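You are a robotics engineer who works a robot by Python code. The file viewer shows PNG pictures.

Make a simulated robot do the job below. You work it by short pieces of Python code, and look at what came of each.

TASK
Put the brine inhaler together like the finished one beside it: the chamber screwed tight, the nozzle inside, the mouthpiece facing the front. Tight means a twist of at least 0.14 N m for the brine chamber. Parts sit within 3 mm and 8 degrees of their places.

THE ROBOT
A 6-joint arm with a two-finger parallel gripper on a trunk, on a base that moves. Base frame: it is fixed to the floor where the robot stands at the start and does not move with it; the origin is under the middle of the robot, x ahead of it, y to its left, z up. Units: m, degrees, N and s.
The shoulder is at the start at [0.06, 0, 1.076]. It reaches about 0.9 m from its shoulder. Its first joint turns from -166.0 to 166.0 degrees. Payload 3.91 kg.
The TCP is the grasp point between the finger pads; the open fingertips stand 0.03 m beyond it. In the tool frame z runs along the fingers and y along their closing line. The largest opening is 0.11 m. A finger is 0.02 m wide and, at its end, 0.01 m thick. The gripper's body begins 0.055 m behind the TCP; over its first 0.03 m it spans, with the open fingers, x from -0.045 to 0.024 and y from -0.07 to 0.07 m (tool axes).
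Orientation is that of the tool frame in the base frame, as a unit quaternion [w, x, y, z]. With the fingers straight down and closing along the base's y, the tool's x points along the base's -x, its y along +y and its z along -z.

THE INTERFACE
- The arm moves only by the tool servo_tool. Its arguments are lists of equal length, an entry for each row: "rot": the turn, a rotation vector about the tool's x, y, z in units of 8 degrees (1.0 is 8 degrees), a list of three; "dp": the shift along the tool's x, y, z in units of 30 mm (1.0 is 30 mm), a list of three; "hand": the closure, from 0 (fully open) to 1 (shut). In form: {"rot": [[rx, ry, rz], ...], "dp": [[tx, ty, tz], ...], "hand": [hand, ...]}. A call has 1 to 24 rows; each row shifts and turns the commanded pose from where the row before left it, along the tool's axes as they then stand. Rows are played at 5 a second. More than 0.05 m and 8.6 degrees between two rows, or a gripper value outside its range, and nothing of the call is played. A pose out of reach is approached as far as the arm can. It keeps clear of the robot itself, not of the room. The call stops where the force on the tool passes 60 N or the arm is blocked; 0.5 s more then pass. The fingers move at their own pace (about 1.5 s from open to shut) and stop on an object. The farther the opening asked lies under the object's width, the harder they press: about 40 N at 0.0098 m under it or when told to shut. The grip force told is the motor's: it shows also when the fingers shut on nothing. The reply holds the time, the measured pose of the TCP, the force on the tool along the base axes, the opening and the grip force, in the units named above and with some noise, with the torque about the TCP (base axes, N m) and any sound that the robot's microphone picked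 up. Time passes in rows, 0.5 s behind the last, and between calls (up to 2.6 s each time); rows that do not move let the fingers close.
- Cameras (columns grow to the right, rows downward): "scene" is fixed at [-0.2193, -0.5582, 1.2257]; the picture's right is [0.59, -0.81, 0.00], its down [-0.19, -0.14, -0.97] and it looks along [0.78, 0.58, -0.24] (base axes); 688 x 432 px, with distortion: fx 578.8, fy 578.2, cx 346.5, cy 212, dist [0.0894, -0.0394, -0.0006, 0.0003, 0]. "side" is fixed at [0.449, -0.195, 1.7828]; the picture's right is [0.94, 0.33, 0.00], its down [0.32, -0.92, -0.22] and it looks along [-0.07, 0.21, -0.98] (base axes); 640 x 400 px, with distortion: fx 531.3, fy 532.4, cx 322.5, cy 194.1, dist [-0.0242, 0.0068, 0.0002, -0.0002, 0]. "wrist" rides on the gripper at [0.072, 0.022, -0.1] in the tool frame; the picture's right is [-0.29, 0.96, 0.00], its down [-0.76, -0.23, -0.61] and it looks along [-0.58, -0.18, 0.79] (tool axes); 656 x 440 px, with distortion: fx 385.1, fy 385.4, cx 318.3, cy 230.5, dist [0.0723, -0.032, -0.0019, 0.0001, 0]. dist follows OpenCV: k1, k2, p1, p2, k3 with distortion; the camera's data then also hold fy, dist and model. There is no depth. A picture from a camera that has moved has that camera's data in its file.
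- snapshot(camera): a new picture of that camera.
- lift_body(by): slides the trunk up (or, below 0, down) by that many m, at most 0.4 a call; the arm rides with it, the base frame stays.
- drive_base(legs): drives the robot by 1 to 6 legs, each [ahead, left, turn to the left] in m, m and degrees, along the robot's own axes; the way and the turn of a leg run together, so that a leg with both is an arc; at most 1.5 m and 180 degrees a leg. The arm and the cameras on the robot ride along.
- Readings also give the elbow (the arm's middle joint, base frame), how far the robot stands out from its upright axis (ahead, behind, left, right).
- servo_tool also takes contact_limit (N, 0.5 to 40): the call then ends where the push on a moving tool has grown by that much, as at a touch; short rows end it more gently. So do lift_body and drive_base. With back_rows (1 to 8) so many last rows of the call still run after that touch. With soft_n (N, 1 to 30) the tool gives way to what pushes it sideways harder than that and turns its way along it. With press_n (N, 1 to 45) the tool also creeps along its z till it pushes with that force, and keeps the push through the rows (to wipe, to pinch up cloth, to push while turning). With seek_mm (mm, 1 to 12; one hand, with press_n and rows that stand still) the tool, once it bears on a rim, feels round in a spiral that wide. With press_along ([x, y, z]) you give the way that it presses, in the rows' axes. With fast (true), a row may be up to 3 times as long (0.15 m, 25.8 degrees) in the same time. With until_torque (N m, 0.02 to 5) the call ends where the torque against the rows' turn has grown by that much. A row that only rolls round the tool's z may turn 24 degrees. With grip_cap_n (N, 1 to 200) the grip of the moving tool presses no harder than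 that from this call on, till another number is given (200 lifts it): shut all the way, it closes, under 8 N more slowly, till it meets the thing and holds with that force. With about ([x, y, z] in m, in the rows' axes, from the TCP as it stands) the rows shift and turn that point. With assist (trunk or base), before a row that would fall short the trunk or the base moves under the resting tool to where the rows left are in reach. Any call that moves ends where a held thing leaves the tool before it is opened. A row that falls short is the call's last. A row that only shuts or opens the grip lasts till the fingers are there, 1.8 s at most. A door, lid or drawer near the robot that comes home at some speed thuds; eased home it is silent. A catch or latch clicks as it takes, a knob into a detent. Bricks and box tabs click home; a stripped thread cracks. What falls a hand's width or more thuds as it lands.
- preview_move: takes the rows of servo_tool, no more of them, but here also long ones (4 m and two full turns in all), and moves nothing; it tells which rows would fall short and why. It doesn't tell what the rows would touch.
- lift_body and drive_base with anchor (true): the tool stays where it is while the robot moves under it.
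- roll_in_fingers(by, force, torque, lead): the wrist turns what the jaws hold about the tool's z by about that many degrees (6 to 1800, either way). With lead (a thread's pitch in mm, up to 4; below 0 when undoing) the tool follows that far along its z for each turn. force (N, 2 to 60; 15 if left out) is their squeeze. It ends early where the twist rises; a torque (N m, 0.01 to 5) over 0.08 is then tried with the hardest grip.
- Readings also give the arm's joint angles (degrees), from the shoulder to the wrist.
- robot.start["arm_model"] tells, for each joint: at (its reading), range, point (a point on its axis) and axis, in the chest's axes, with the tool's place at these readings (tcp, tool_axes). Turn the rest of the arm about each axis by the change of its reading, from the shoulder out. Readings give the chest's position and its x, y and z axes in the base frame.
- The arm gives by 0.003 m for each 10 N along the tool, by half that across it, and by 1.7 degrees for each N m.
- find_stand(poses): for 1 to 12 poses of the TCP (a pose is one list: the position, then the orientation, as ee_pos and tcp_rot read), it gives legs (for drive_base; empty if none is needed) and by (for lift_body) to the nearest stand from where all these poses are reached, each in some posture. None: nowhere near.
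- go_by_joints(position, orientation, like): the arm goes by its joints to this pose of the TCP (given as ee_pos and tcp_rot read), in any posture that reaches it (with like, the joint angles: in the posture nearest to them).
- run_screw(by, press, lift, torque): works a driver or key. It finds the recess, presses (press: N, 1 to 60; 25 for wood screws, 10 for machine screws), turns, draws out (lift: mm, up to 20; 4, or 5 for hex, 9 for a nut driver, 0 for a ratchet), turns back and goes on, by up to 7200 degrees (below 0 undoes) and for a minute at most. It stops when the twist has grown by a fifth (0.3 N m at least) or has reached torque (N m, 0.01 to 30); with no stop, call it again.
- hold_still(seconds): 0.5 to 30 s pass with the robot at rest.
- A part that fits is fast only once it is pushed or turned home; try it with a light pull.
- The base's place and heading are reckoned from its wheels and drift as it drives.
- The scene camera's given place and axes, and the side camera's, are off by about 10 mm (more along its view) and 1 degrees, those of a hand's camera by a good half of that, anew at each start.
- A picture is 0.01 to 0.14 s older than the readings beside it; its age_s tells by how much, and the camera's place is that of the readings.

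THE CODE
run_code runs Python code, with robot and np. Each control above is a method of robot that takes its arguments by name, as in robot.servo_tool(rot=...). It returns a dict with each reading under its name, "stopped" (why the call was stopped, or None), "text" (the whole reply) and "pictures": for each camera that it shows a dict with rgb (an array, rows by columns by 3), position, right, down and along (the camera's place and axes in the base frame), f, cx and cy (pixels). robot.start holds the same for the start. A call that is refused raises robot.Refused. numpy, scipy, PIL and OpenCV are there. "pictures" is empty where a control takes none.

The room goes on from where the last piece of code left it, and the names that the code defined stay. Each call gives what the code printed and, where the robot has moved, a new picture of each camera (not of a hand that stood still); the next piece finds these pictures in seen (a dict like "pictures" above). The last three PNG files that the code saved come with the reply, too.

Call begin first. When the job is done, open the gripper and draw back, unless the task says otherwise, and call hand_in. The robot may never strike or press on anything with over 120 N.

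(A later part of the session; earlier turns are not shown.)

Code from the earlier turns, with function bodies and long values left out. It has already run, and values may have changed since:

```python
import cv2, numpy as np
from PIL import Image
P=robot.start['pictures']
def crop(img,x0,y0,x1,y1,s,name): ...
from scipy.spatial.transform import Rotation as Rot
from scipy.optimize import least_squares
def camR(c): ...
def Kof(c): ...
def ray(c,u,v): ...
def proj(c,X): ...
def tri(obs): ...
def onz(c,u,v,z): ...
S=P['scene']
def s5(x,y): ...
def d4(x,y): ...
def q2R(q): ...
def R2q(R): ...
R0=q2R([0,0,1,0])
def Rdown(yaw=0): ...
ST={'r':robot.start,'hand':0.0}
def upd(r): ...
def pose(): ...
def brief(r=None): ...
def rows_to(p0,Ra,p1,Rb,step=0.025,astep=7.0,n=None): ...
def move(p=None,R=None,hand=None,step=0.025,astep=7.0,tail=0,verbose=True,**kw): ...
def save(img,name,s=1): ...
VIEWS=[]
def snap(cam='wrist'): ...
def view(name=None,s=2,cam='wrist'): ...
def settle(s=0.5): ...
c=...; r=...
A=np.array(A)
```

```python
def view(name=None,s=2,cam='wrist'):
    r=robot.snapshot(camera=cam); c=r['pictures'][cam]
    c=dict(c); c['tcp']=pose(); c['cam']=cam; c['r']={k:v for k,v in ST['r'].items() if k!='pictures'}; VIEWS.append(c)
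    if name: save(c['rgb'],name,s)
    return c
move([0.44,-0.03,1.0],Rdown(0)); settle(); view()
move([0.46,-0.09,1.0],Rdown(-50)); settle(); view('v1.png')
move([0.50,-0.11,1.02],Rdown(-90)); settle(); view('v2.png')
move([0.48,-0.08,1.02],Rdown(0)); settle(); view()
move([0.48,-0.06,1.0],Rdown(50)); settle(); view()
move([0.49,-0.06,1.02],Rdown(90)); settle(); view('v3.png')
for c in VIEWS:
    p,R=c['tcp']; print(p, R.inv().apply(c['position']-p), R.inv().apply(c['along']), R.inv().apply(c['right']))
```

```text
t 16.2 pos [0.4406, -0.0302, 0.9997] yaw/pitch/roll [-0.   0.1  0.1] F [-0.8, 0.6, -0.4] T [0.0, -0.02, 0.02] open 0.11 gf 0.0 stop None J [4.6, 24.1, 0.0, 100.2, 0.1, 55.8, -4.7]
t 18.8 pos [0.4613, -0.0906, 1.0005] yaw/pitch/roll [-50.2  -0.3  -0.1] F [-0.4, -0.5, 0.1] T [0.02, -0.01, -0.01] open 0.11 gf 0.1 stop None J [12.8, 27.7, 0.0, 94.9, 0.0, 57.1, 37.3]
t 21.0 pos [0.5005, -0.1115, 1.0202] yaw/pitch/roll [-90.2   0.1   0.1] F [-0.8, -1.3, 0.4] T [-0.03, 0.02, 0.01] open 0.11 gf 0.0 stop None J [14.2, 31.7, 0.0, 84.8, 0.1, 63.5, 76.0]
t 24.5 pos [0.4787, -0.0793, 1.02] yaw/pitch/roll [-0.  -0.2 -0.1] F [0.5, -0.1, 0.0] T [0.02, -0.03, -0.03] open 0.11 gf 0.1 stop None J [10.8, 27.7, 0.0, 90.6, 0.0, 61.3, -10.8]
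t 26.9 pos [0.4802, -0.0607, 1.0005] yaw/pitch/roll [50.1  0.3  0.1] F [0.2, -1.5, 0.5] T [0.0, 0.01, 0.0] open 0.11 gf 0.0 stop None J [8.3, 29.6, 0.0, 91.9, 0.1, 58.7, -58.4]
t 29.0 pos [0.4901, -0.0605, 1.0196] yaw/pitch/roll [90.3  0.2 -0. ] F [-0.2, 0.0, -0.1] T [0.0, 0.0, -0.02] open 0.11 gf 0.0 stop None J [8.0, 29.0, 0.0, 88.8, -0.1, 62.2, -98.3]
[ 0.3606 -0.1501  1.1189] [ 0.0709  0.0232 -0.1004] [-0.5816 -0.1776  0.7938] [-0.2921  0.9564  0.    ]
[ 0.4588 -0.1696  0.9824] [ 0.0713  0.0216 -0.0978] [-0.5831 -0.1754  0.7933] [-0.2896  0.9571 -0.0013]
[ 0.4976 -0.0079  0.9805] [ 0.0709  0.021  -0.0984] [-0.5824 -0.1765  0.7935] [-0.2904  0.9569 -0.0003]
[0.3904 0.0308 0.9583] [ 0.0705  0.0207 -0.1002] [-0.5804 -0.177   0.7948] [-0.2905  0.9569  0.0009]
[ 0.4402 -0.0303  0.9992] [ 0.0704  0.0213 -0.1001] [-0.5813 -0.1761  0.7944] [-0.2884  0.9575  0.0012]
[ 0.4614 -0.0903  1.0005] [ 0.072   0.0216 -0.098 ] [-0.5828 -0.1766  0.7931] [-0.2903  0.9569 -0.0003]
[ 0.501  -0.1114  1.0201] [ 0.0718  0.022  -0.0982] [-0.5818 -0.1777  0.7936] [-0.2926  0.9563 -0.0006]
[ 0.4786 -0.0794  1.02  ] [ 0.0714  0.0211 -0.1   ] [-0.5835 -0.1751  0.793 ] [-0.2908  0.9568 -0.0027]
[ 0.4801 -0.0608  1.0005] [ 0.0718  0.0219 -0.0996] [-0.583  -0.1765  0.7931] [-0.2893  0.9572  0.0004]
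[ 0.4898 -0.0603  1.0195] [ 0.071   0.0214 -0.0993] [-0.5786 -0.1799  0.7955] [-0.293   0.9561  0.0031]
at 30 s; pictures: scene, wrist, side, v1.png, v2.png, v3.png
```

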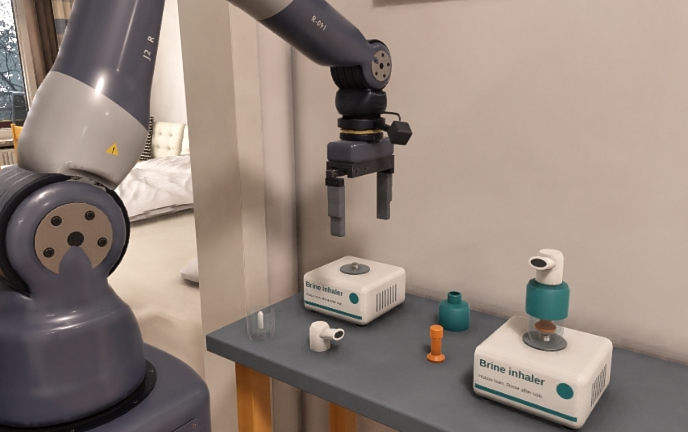

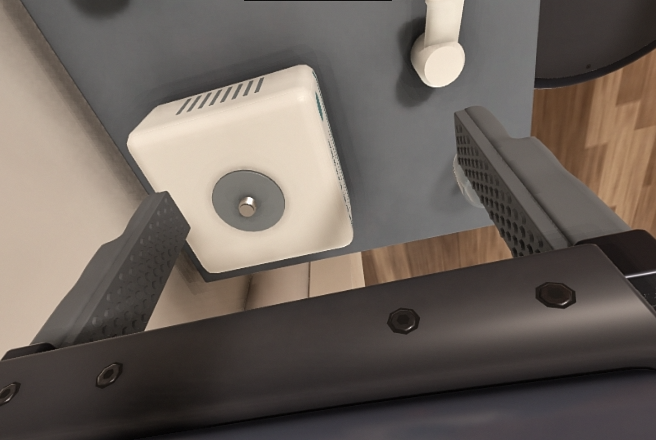

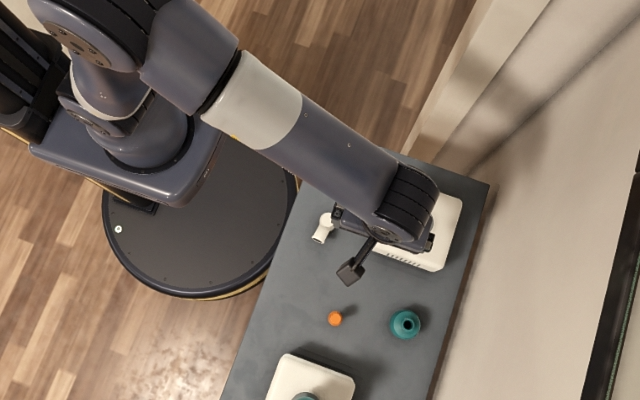

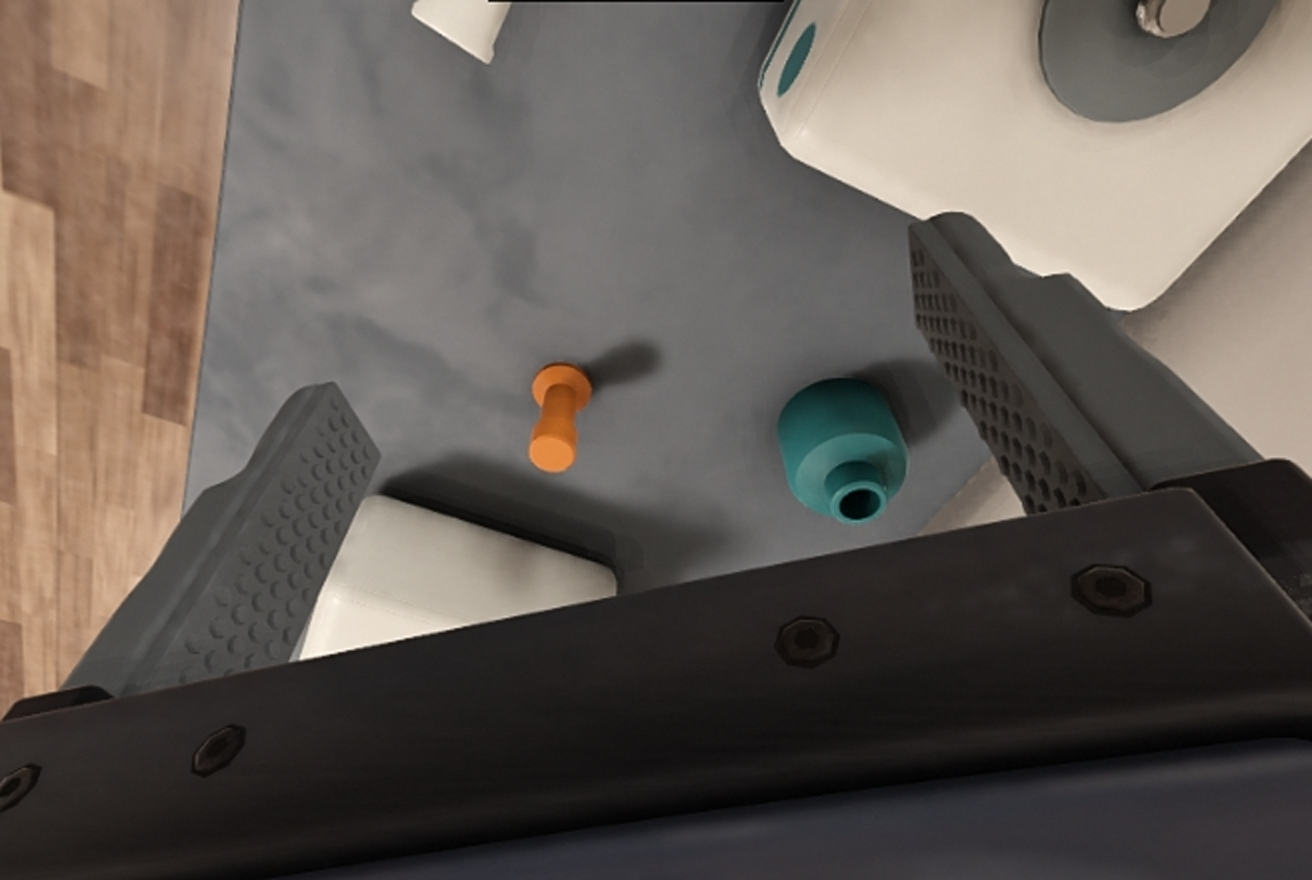

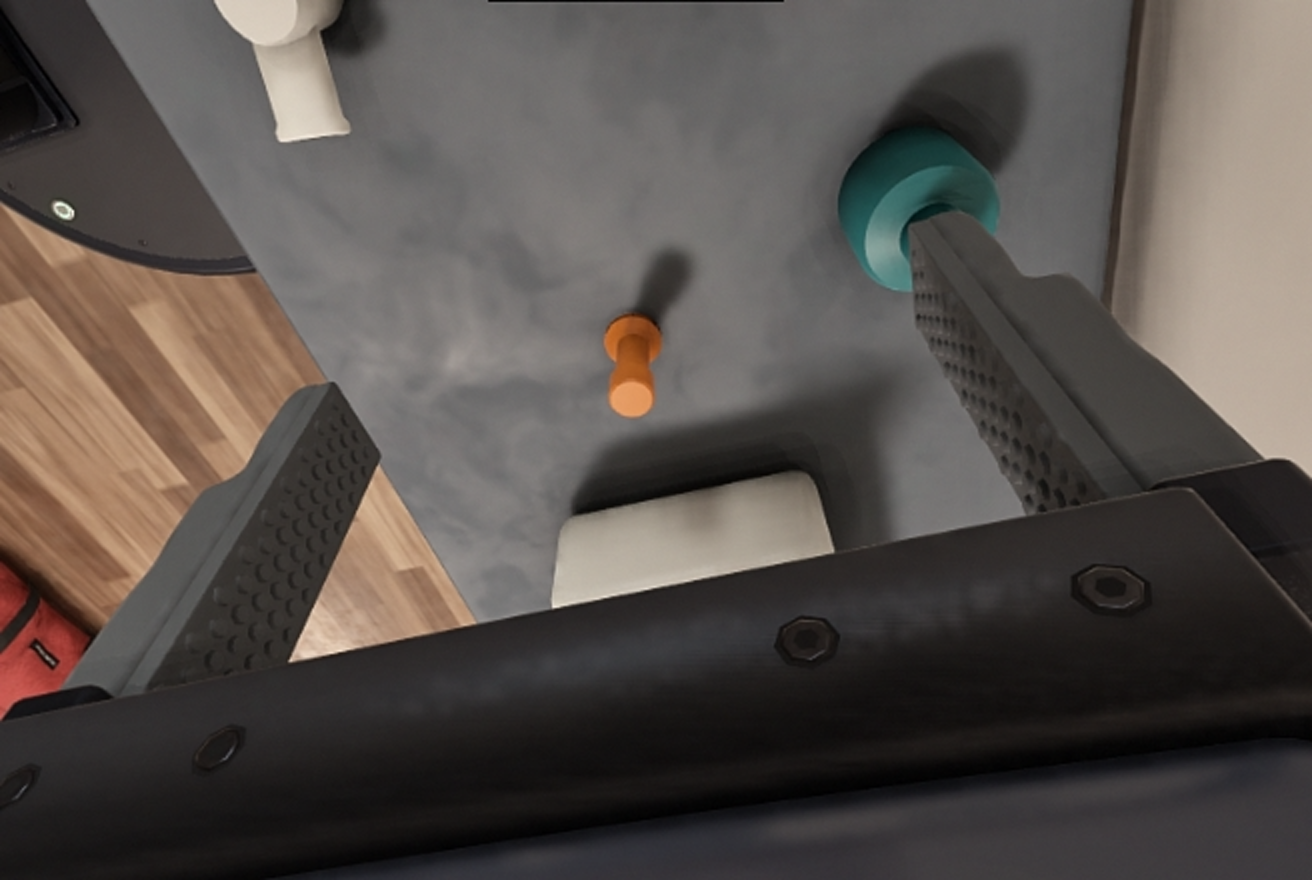

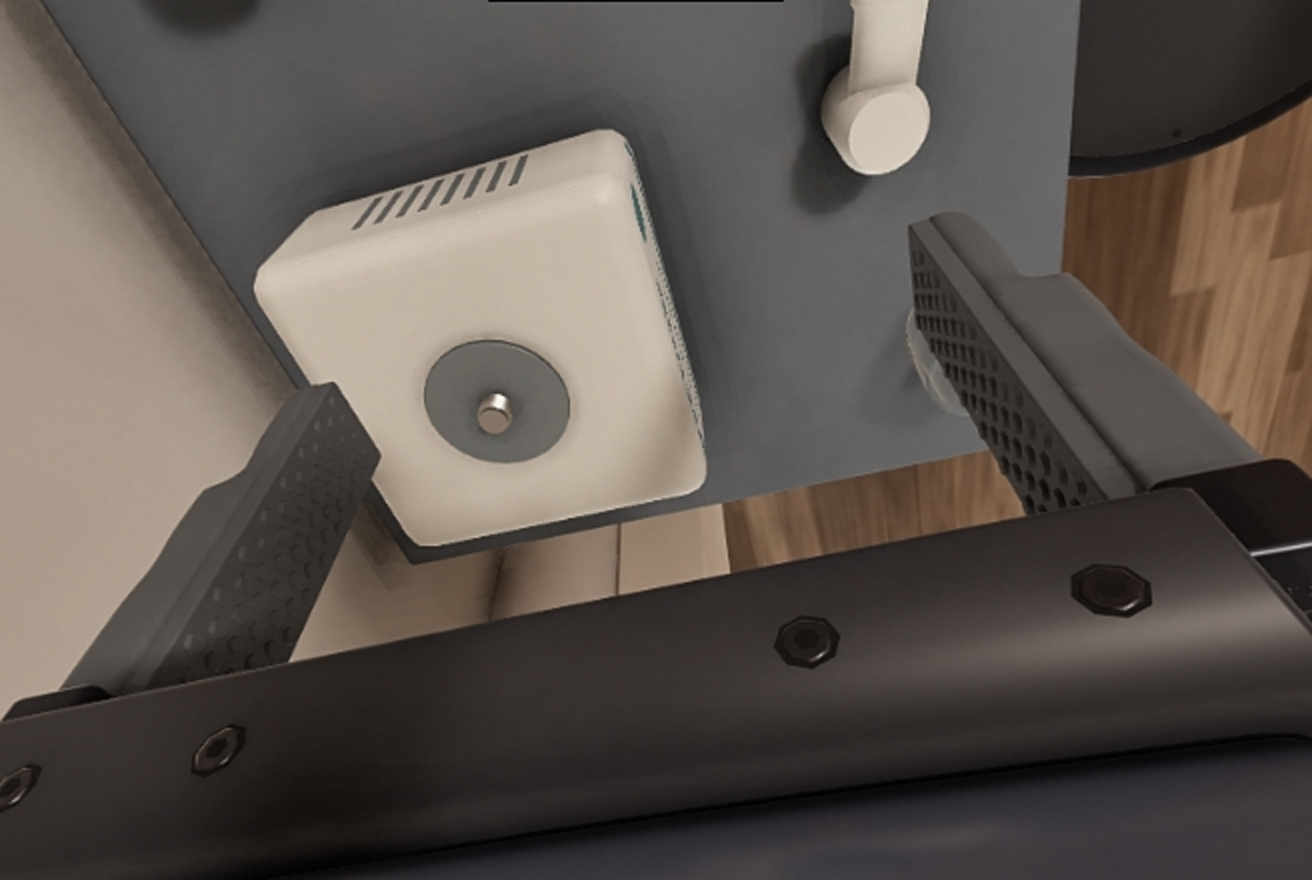

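```python
move([0.53,-0.02,0.96],Rdown(90)); settle(); view()   #10
move([0.43,0.0,0.96],Rdown(90)); settle(); view()
move([0.38,0.02,0.93],Rdown(90)); settle(); view()   #12
move([0.38,0.05,0.93],Rdown(0)); settle(); view()   #13
move([0.35,0.05,0.92],Rdown(0)); settle(); view()   #14
def mont(idx,name,cols=2):
    ims=[VIEWS[i]['rgb'].copy() for i in idx]
    for i,im in zip(idx,ims): cv2.putText(im,str(i),(10,420),0,1,(255,255,0),2)
    while len(ims)%cols: ims.append(np.zeros_like(ims[0]))
    Image.fromarray(np.vstack([np.hstack(ims[i:i+cols]) for i in range(0,len(ims),cols)])).save(name)
mont([4,7,8,10],'a.png'); mont([11,12,13,14],'b.png')
```

```text
t 30.7 pos [0.5328, -0.0195, 0.9622] yaw/pitch/roll [90.3 -0.1  0.1] F [-0.7, -0.3, -0.6] T [0.0, -0.01, 0.03] open 0.11 gf 0.1 stop None J [2.3, 39.1, 0.0, 84.4, 0.1, 56.4, -92.6]
t 32.8 pos [0.4279, 0.0013, 0.9572] yaw/pitch/roll [89.8 -0.2  0.1] F [0.9, -0.4, 0.4] T [-0.01, 0.0, -0.01] open 0.11 gf 0.0 stop None J [0.0, 27.4, 0.0, 105.4, 0.2, 47.0, -89.8]
t 34.5 pos [0.3788, 0.0202, 0.9303] yaw/pitch/roll [89.7  0.  -0.3] F [0.3, 0.4, -0.2] T [-0.01, 0.0, -0.03] open 0.11 gf 0.0 stop None J [-3.6, 25.8, 0.0, 115.2, -0.4, 39.0, -85.7]
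t 38.1 pos [0.3807, 0.0504, 0.9315] yaw/pitch/roll [ 0.  -0.2  0.1] F [1.1, -0.6, 0.4] T [-0.03, 0.01, 0.05] open 0.11 gf 0.1 stop None J [-8.8, 26.2, 0.0, 114.4, 0.1, 39.2, 8.7]
t 39.7 pos [0.3503, 0.0504, 0.9198] yaw/pitch/roll [ 0.1 -0.1  0.1] F [-0.4, -0.5, 0.2] T [-0.01, 0.02, -0.01] open 0.11 gf 0.1 stop None J [-9.6, 25.0, 0.0, 120.2, 0.2, 34.6, 9.3]
at 40 s; pictures: scene, wrist, side, a.png, b.png
```

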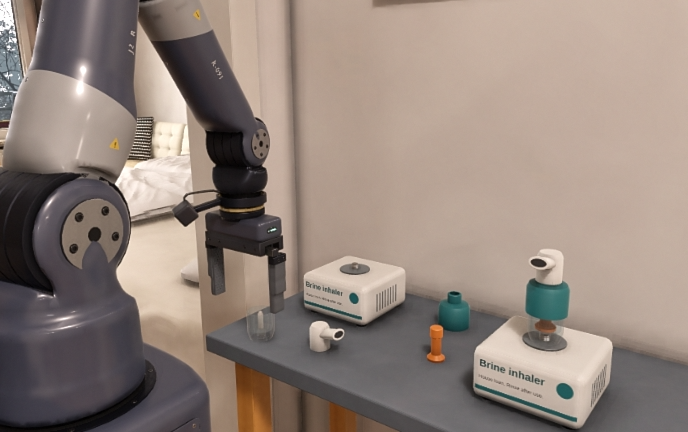

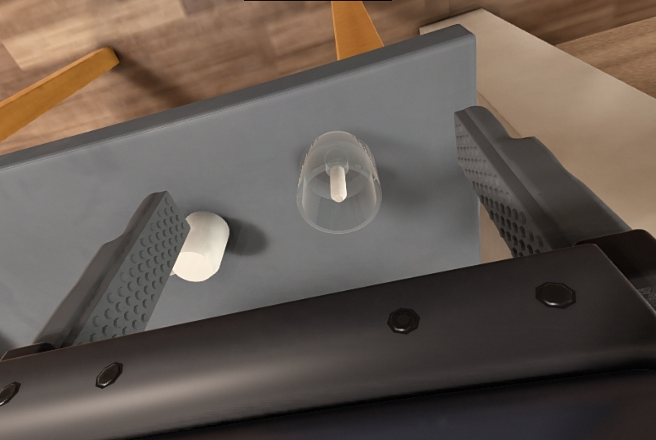

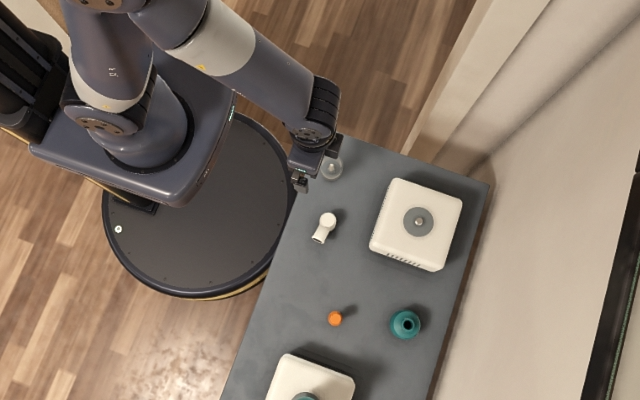

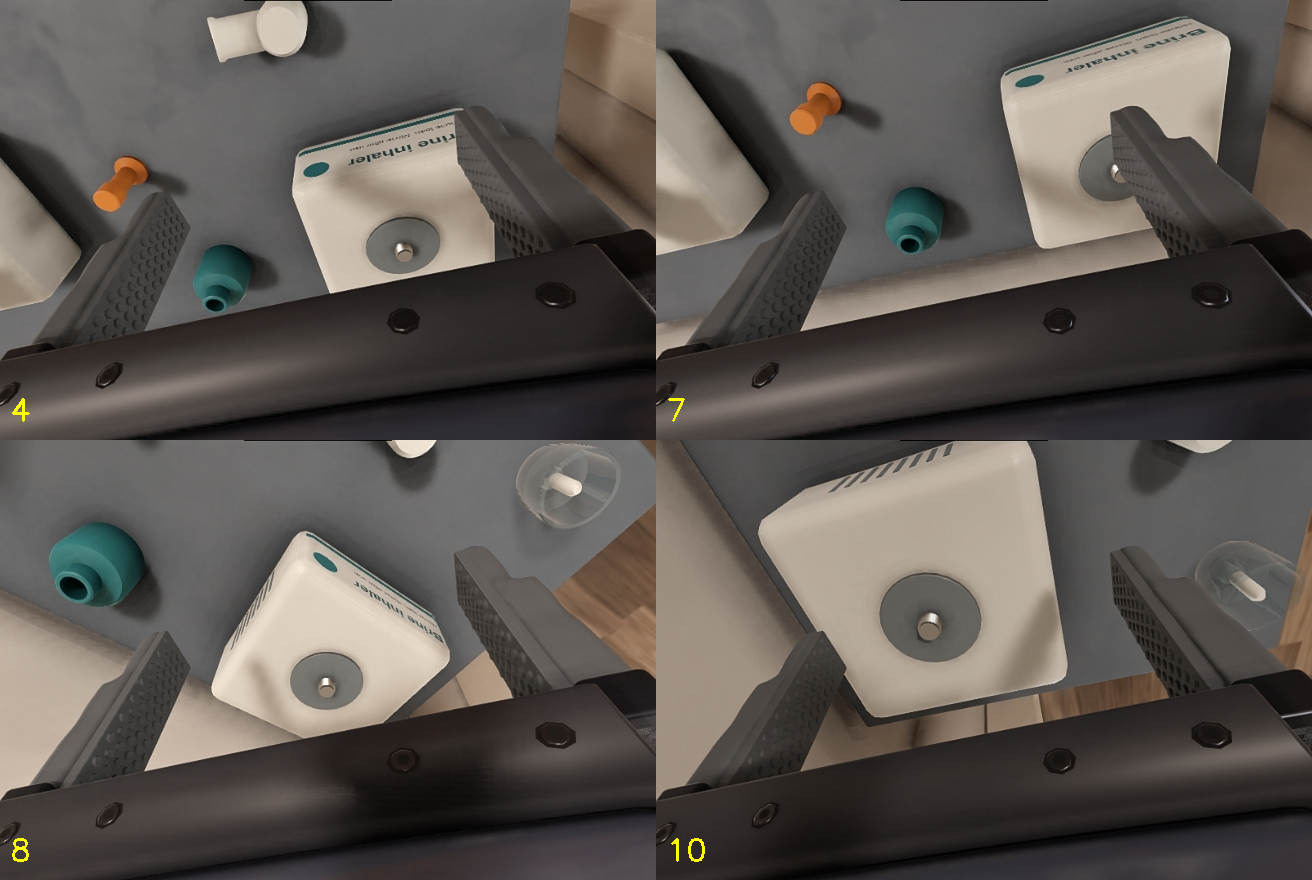

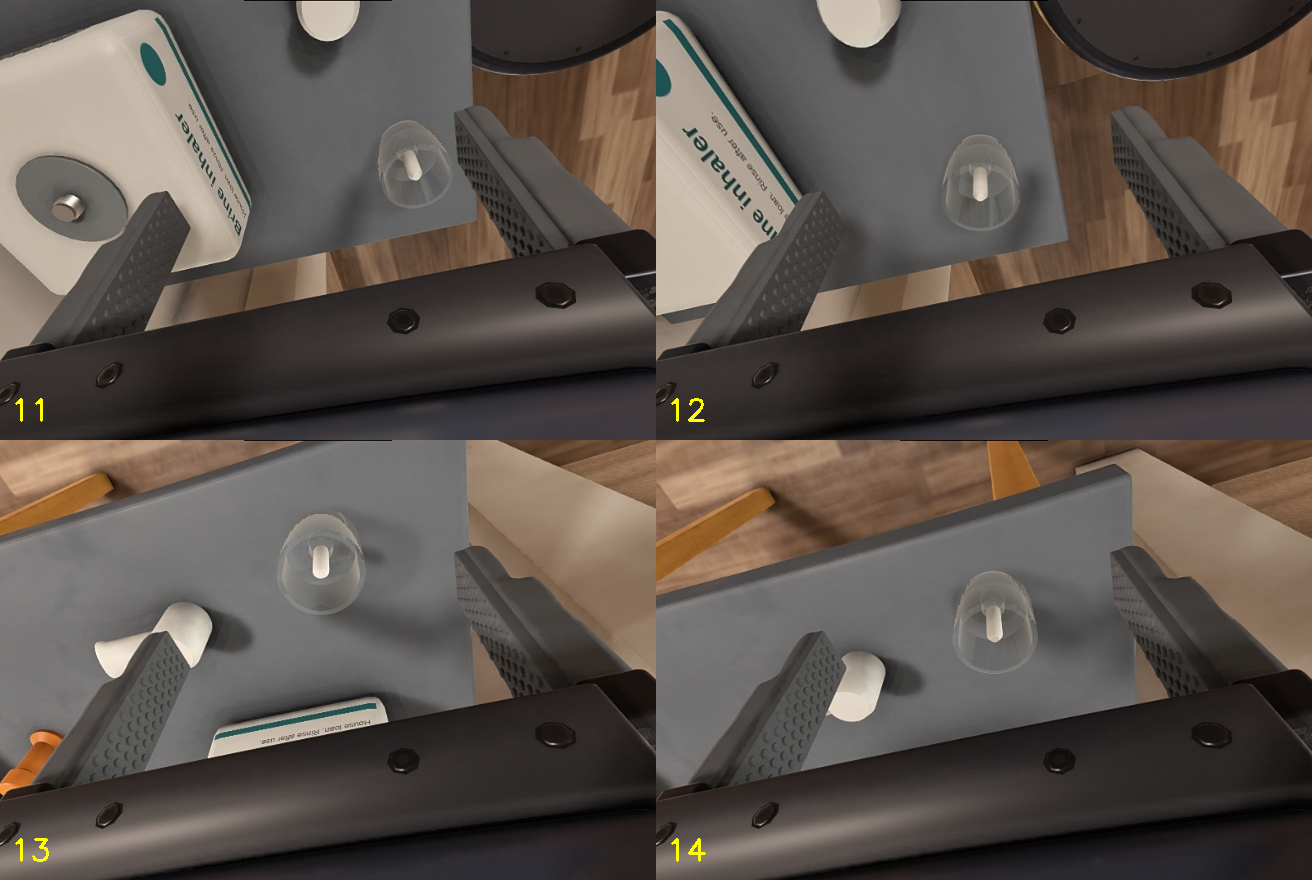

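```python
h=lambda x,y:((x+.5)/2-.5,(y+.5)/2-.5)
OBS=[(0,'noz',305,174),(0,'cap',358,254),(0,'mou',454,57),
(1,'noz',*h(553,280)),(1,'cap',*h(733,546)),(1,'dot',*h(1110,182)),
(2,'stud',*h(713,432)),(2,'dot',*h(495,219)),
(3,'mou',*h(416,337)),(3,'spike',*h(709,163)),(3,'dot',*h(507,564)),(3,'noz',*h(91,612)),
(4,'noz',107,200),(4,'cap',214,304),(4,'stud',404,255),(4,'dot',316,170),
(5,'noz',*h(552,453)),(5,'cap',*h(858,500)),(5,'stud',*h(1183,13)),
(6,'noz',*h(631,398)),
(7,'noz',803-656,122),(7,'cap',910-656,243),(7,'dot',1029-656,80),
(8,'cap',72,586-440),(8,'stud',326,690-440),(8,'dot',325,562-440),(8,'spike',576,490-440),
(9,'stud',*h(493,418)),(9,'mou',*h(889,132)),
(10,'stud',928-656,630-440),(10,'spike',1261-656,596-440),
(11,'stud',65,211),(11,'dot',153,64),(11,'spike',415,176),
(12,'spike',980-656,197),(13,'spike',320,574-440),(14,'spike',994-656,638-440)]
# nominal mount
CM=np.array([0.0713,0.0217,-0.0992])
Rs=[ (c['tcp'][1].inv()*Rot.from_matrix(camR(c))) for c in VIEWS]
RM=Rot.concatenate(Rs).mean(); CM=np.mean([c['tcp'][1].inv().apply(c['position']-c['tcp'][0]) for c in VIEWS],0)
print(CM,RM.as_matrix())
def toolpose(c):
    # average of TCP reading and camera reading
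    p,R=c['tcp']; R2=Rot.from_matrix(camR(c))*RM.inv(); p2=c['position']-R2.apply(CM)
    return p,R,p2,R2
def mkcam(c,p,R,he):
    d=dict(c); Rc=R*RM*Rot.from_rotvec(he[3:6]); M=Rc.as_matrix()
    d['position']=p+R.apply(CM+he[:3]); d['right'],d['down'],d['along']=M[:,0],M[:,1],M[:,2]; return d
names=['noz','cap','mou','dot','stud','spike']
X0=np.array([tri([(VIEWS[i],u,v) for i,n,u,v in OBS if n==m])[0] for m in names]); print(X0)
for mode in ['tcp','cam','avg']:
    PP=[]
    for c in VIEWS:
        p,R,p2,R2=toolpose(c)
        PP.append({'tcp':(p,R),'cam':(p2,R2),'avg':((p+p2)/2,Rot.concatenate([R,R2]).mean())}[mode])
    def res(x):
        he=x[:6];X=x[6:].reshape(-1,3);o=[]
        for i,n,u,v in OBS:
            o+=list(proj(mkcam(VIEWS[i],*PP[i],he),X[names.index(n)])[0]-[u,v])
        return np.r_[o,he[:3]/0.005,he[3:]/0.01]
    s=least_squares(res,np.r_[np.zeros(6),X0.ravel()],x_scale=0.001)
    print(mode,'rms',np.sqrt(np.mean(s.fun[:-6]**2)),s.x[:3],np.degrees(s.x[3:6])); print(s.x[6:].reshape(-1,3))
```

```text
[ 0.0711  0.0215 -0.0992] [[-0.2908 -0.7595 -0.5819]
 [ 0.9568 -0.2309 -0.1768]
 [-0.0001 -0.6082  0.7938]]
[[ 0.4725 -0.1982  0.8642]
 [ 0.5918 -0.171   0.868 ]
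 [ 0.4091 -0.0416  0.8532]
 [ 0.4906 -0.0468  0.8677]
 [ 0.559  -0.0017  0.8952]
 [ 0.3842  0.0523  0.858 ]]
tcp rms 1.0068468899336895 [0.0007 0.0057 0.0008] [-0.5137 -0.319  -0.6756]
[[ 0.4748 -0.1976  0.8641]
 [ 0.5942 -0.1691  0.8674]
 [ 0.408  -0.0404  0.8517]
 [ 0.4907 -0.0438  0.8662]
 [ 0.5583  0.0014  0.8947]
 [ 0.3822  0.055   0.8561]]
cam rms 1.1370258314442274 [-0.0007  0.0049 -0.0002] [-0.2585 -0.3025 -0.4312]
[[ 0.4746 -0.1967  0.8657]
 [ 0.5935 -0.1688  0.8685]
 [ 0.4086 -0.0404  0.854 ]
 [ 0.491  -0.0439  0.8678]
 [ 0.5575  0.0007  0.8965]
 [ 0.3828  0.0544  0.8589]]
avg rms 1.0013833891478543 [0.     0.0053 0.0005] [-0.3872 -0.3103 -0.554 ]
[[ 0.4747 -0.1971  0.8648]
 [ 0.5939 -0.1689  0.8678]
 [ 0.4083 -0.0404  0.8527]
 [ 0.4908 -0.0438  0.8669]
 [ 0.5579  0.0011  0.8954]
 [ 0.3825  0.0547  0.8573]]
at 40 s; pictures: none, as the robot has not moved
```

```python
HE=s.x[:6].copy()
def cal(c):
    p,R,p2,R2=toolpose(c); return mkcam(c,(p+p2)/2,Rot.concatenate([R,R2]).mean(),HE)
def circ(X,r,n=48,a0=0,a1=360):
    a=np.radians(np.linspace(a0,a1,n,endpoint=False)); return np.array(X)+r*np.c_[np.cos(a),np.sin(a),0*a]
def zoom(c,X,half=50,s=5,curves=(),gain=None):
    u,v=proj(c,X)[0]; x0=int(u)-half;y0=int(v)-half
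    im=cv2.copyMakeBorder(c['rgb'],300,300,300,300,0)[y0+300:y0+300+2*half,x0+300:x0+300+2*half]
    if gain: 
        m=np.median(im); im=np.clip((im.astype(float)-m)*gain+110,0,255).astype(np.uint8)
    im=cv2.resize(im,None,fx=s,fy=s,interpolation=cv2.INTER_CUBIC)
    for cu in curves:
        for a,b in (proj(c,cu)-[x0,y0]+.5)*s-.5: cv2.circle(im,(int(round(a)),int(round(b))),1,(255,0,255),-1)
    return im
def grid(ims,name,cols=3):
    ims=list(ims)
    while len(ims)%cols: ims.append(np.zeros_like(ims[0]))
    Image.fromarray(np.vstack([np.hstack(ims[i:i+cols]) for i in range(0,len(ims),cols)])).save(name)
XX=dict(zip(names,s.x[6:].reshape(-1,3)))
grid([zoom(cal(VIEWS[i]),XX['stud'],55,4,[circ(XX['stud'],0.005,16),circ(XX['stud']-[0,0,0.008],0.025)]) for i in [2,4,8,9,10,11]],'a.png')
grid([zoom(cal(VIEWS[i]),XX['spike']-[0,0,0.012],60,5,gain=2.5) for i in [3,12,13,14]],'b.png',2)
c=cal(VIEWS[12]); p,R,p2,R2=toolpose(VIEWS[12]); p=(p+p2)/2;R=Rot.concatenate([R,R2]).mean()
im=cv2.resize(c['rgb'],None,fx=2,fy=2,interpolation=cv2.INTER_CUBIC)
for sx in(-1,1):
  for sy in(-1,1):
    for z in (0.03,0.02,0.01,0):
        a,b=(proj(c,p+R.apply([sx*0.01,sy*0.055,z]))[0]+.5)*2-.5; cv2.circle(im,(int(a),int(b)),2,(255,0,255),-1)
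Image.fromarray(im).save('c.png')
```

```text
at 40 s; pictures: a.png, b.png, c.png
```

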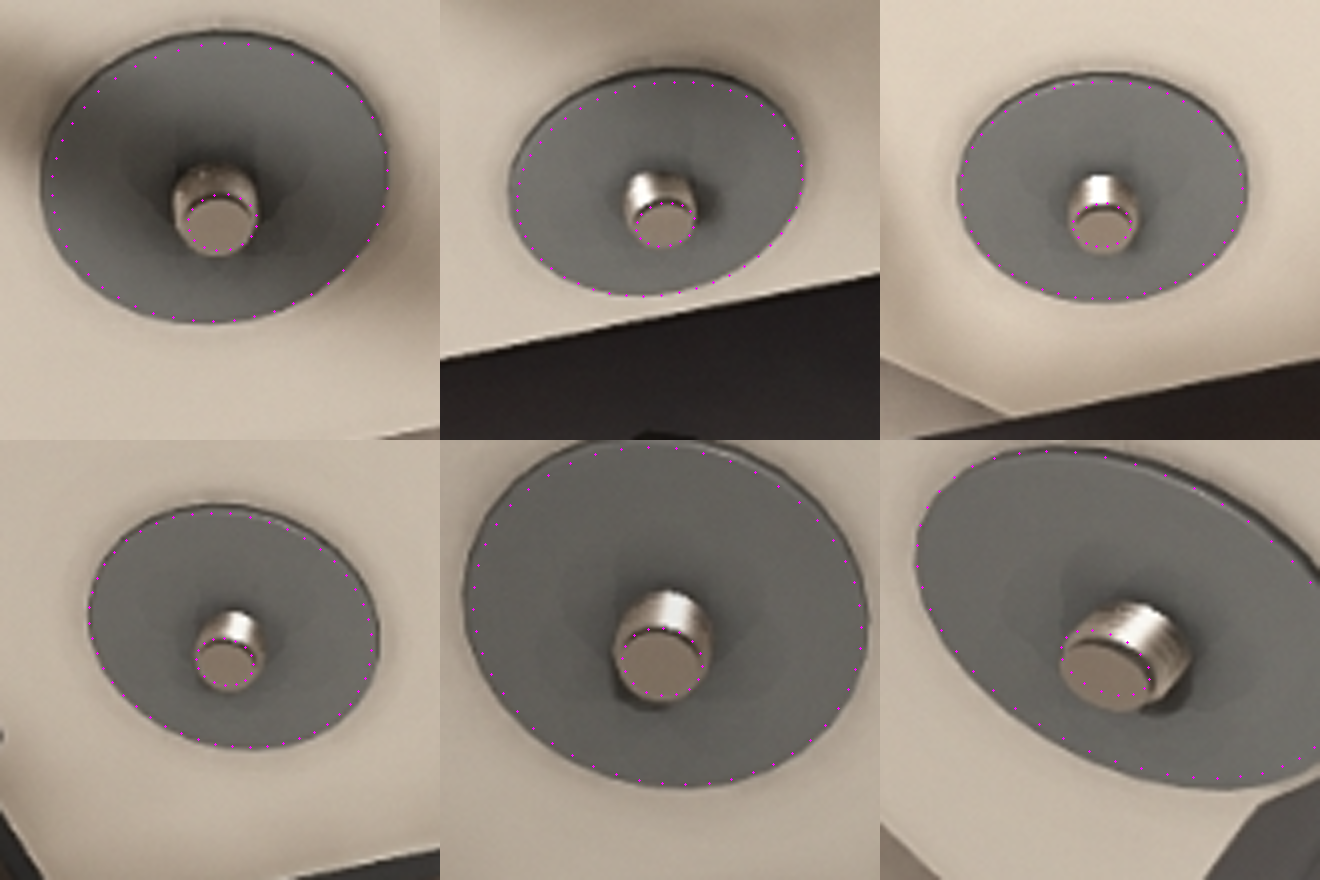

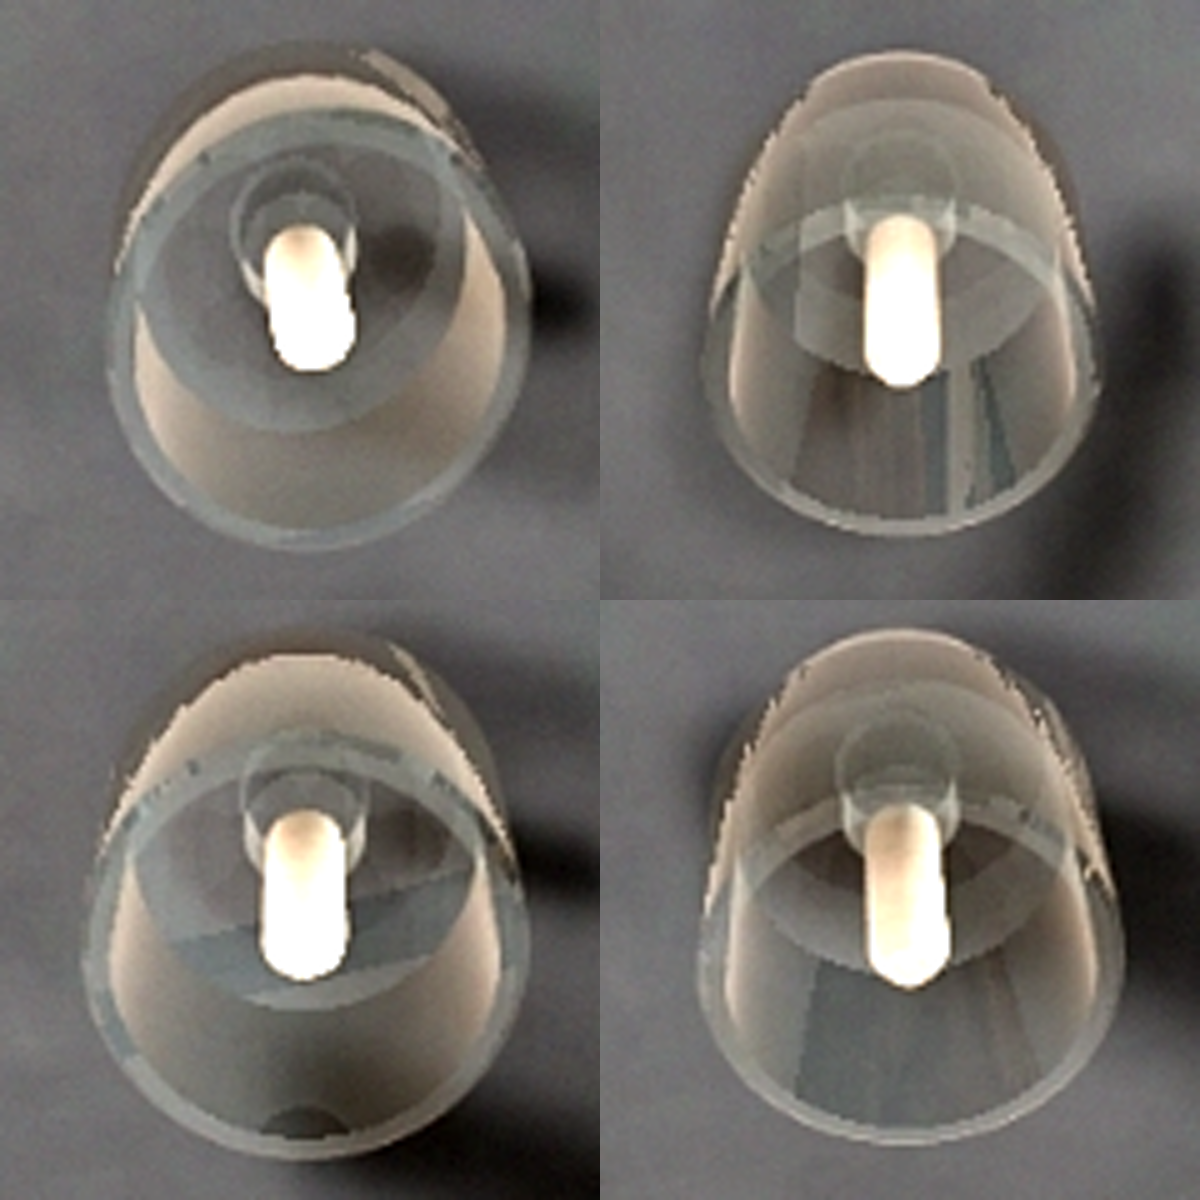

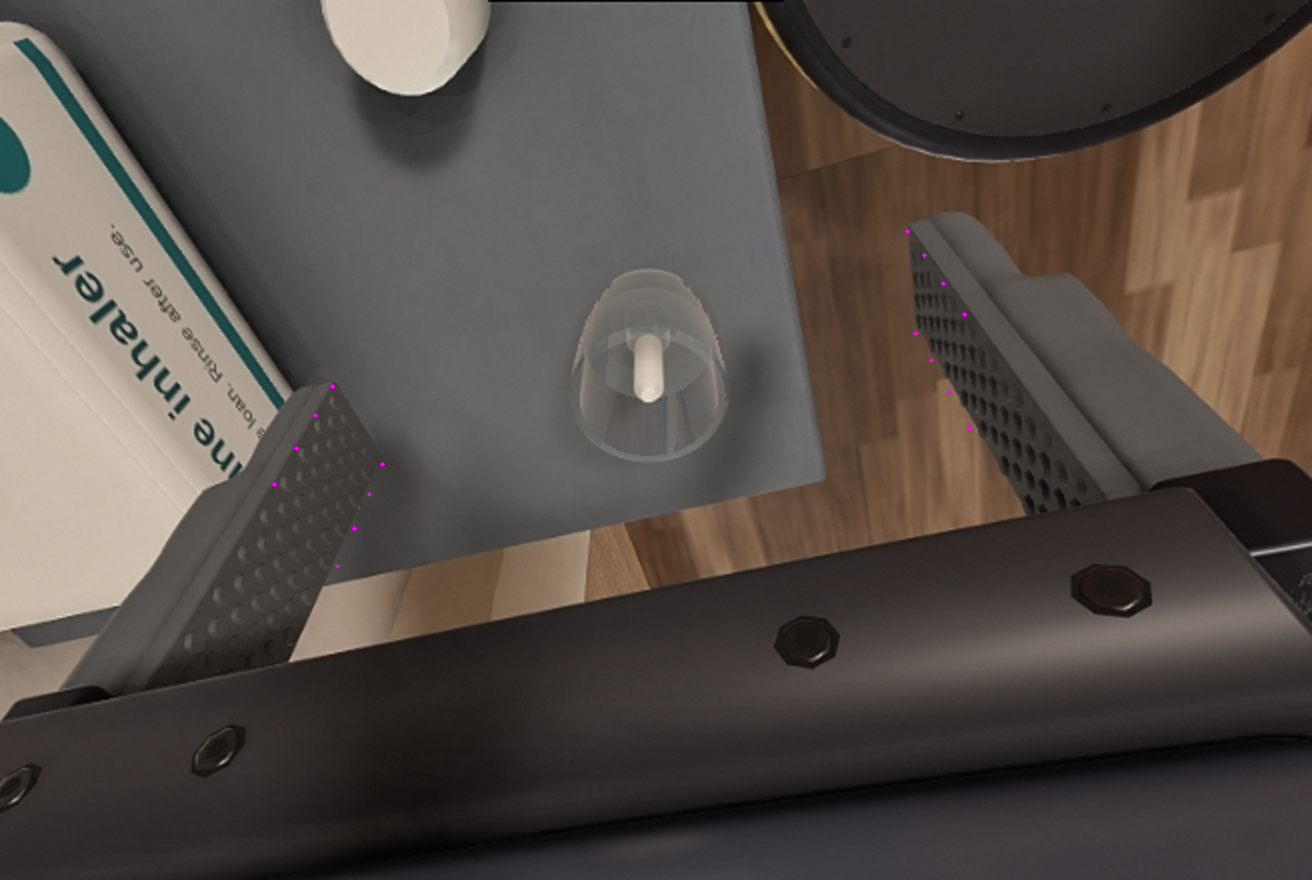

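```python
move([0.36,0.0,1.08],Rdown(0))
Rt=Rot.from_euler('y',-35,degrees=True)*Rdown(0)
print(Rt.apply([0,0,1]))
p0,Ra=pose()
rot,dp=rows_to(p0,Ra,np.array([0.33,-0.33,1.04]),Rt,n=2)
print(robot.preview_move(rot=rot,dp=dp,hand=[0]*len(rot))['text'])
```

```text
t 42.1 pos [0.3613, -0.0018, 1.0809] yaw/pitch/roll [-0.5  0.  -0.1] F [-1.3, 0.3, 0.2] T [0.0, -0.01, -0.03] open 0.11 gf 0.0 stop None J [0.4, 5.0, 0.0, 107.4, 0.0, 67.8, 0.0]
[ 0.5736  0.     -0.8192]
every row is in reach
at 42 s; pictures: scene, wrist, side
```

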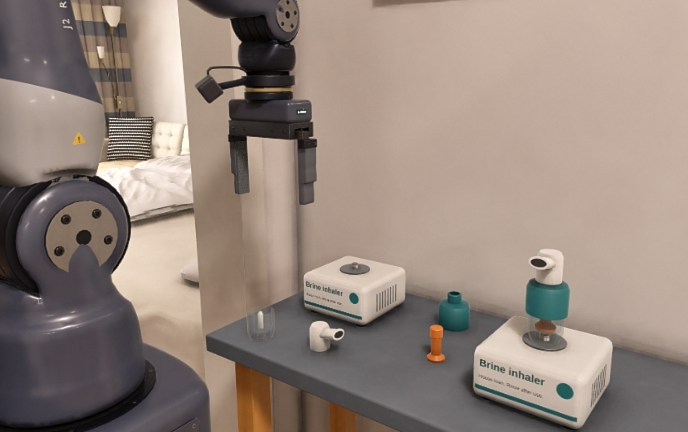

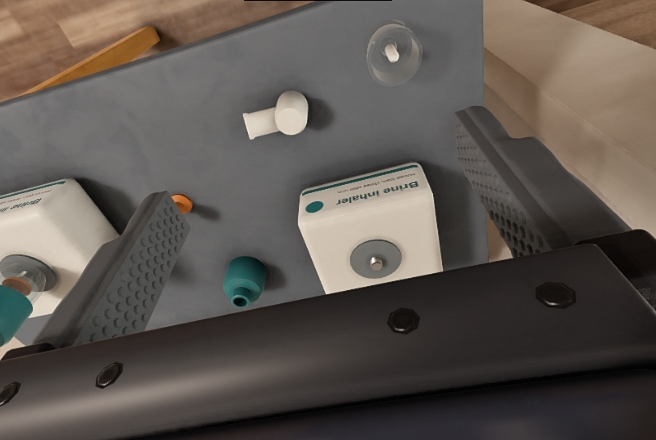

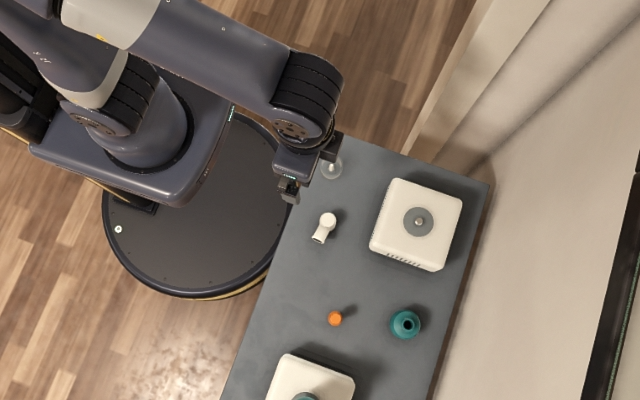

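```python
c0=dict(P['wrist']); c0['tcp']=(np.array(robot.start['ee_pos']),q2R(robot.start['tcp_rot']))
c0=cal(c0)
print('mouth opening',tri([(c0,335,262),(S,538,262.5)]))
print('disc',tri([(c0,341,216),(S,545,341)]))
print('dot',tri([(c0,283,166),(S,565,391)]))
```

```text
mouth opening (array([ 0.438 , -0.349 ,  0.9998]), [np.float64(0.005073107565609027), np.float64(0.0050731075656090625)])
disc (array([ 0.4783, -0.3512,  0.8844]), [np.float64(0.006233380730816019), np.float64(0.006233380730816094)])
dot (array([ 0.4143, -0.3964,  0.8617]), [np.float64(0.005654071759148275), np.float64(0.005654071759148264)])
at 42 s; pictures: none, as the robot has not moved
```

```python
Rt=Rot.from_euler('y',-25,degrees=True)*Rdown(0)
move([0.34,-0.2,1.08],Rt)
move([0.355,-0.335,1.045],Rt); settle(); view('v1.png')  #15
Rt2=Rot.from_euler('z',-55,degrees=True)*Rt
move([0.36,-0.26,1.06],Rot.from_euler('z',-30,degrees=True)*Rt)
move([0.42,-0.24,1.045],Rt2); settle(); view('v2.png') #16
print(len(VIEWS))
```

```text
t 44.2 pos [0.3396, -0.2005, 1.0799] yaw/pitch/roll [  0.6 -24.7   0.5] F [-0.2, 0.8, 0.1] T [0.0, 0.0, 0.0] open 0.11 gf 0.1 stop None J [46.0, 3.3, 0.0, 112.8, 23.8, 48.9, -59.8]
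t 46.3 pos [0.3562, -0.3332, 1.0444] yaw/pitch/roll [ -0.2 -24.8  -0.4] F [-0.4, -0.3, -0.8] T [0.0, -0.01, -0.02] open 0.11 gf 0.1 stop None J [57.7, 23.2, 0.0, 96.6, 27.7, 49.5, -73.9]
t 48.4 pos [0.3593, -0.2607, 1.0594] yaw/pitch/roll [-33.  -22.  -13.5] F [0.5, 0.4, 0.2] T [0.04, -0.03, 0.01] open 0.11 gf 0.0 stop None J [44.2, 10.2, 0.0, 109.8, 10.4, 35.6, -21.1]
t 49.8 pos [0.4192, -0.2391, 1.0454] yaw/pitch/roll [-57.2 -13.9 -20.7] F [0.0, 0.3, -0.5] T [0.01, 0.02, -0.02] open 0.11 gf 0.0 stop None J [28.6, 17.6, 0.0, 103.8, -17.9, 37.5, 38.3]
17
at 50 s; pictures: scene, wrist, side, v1.png, v2.png
```

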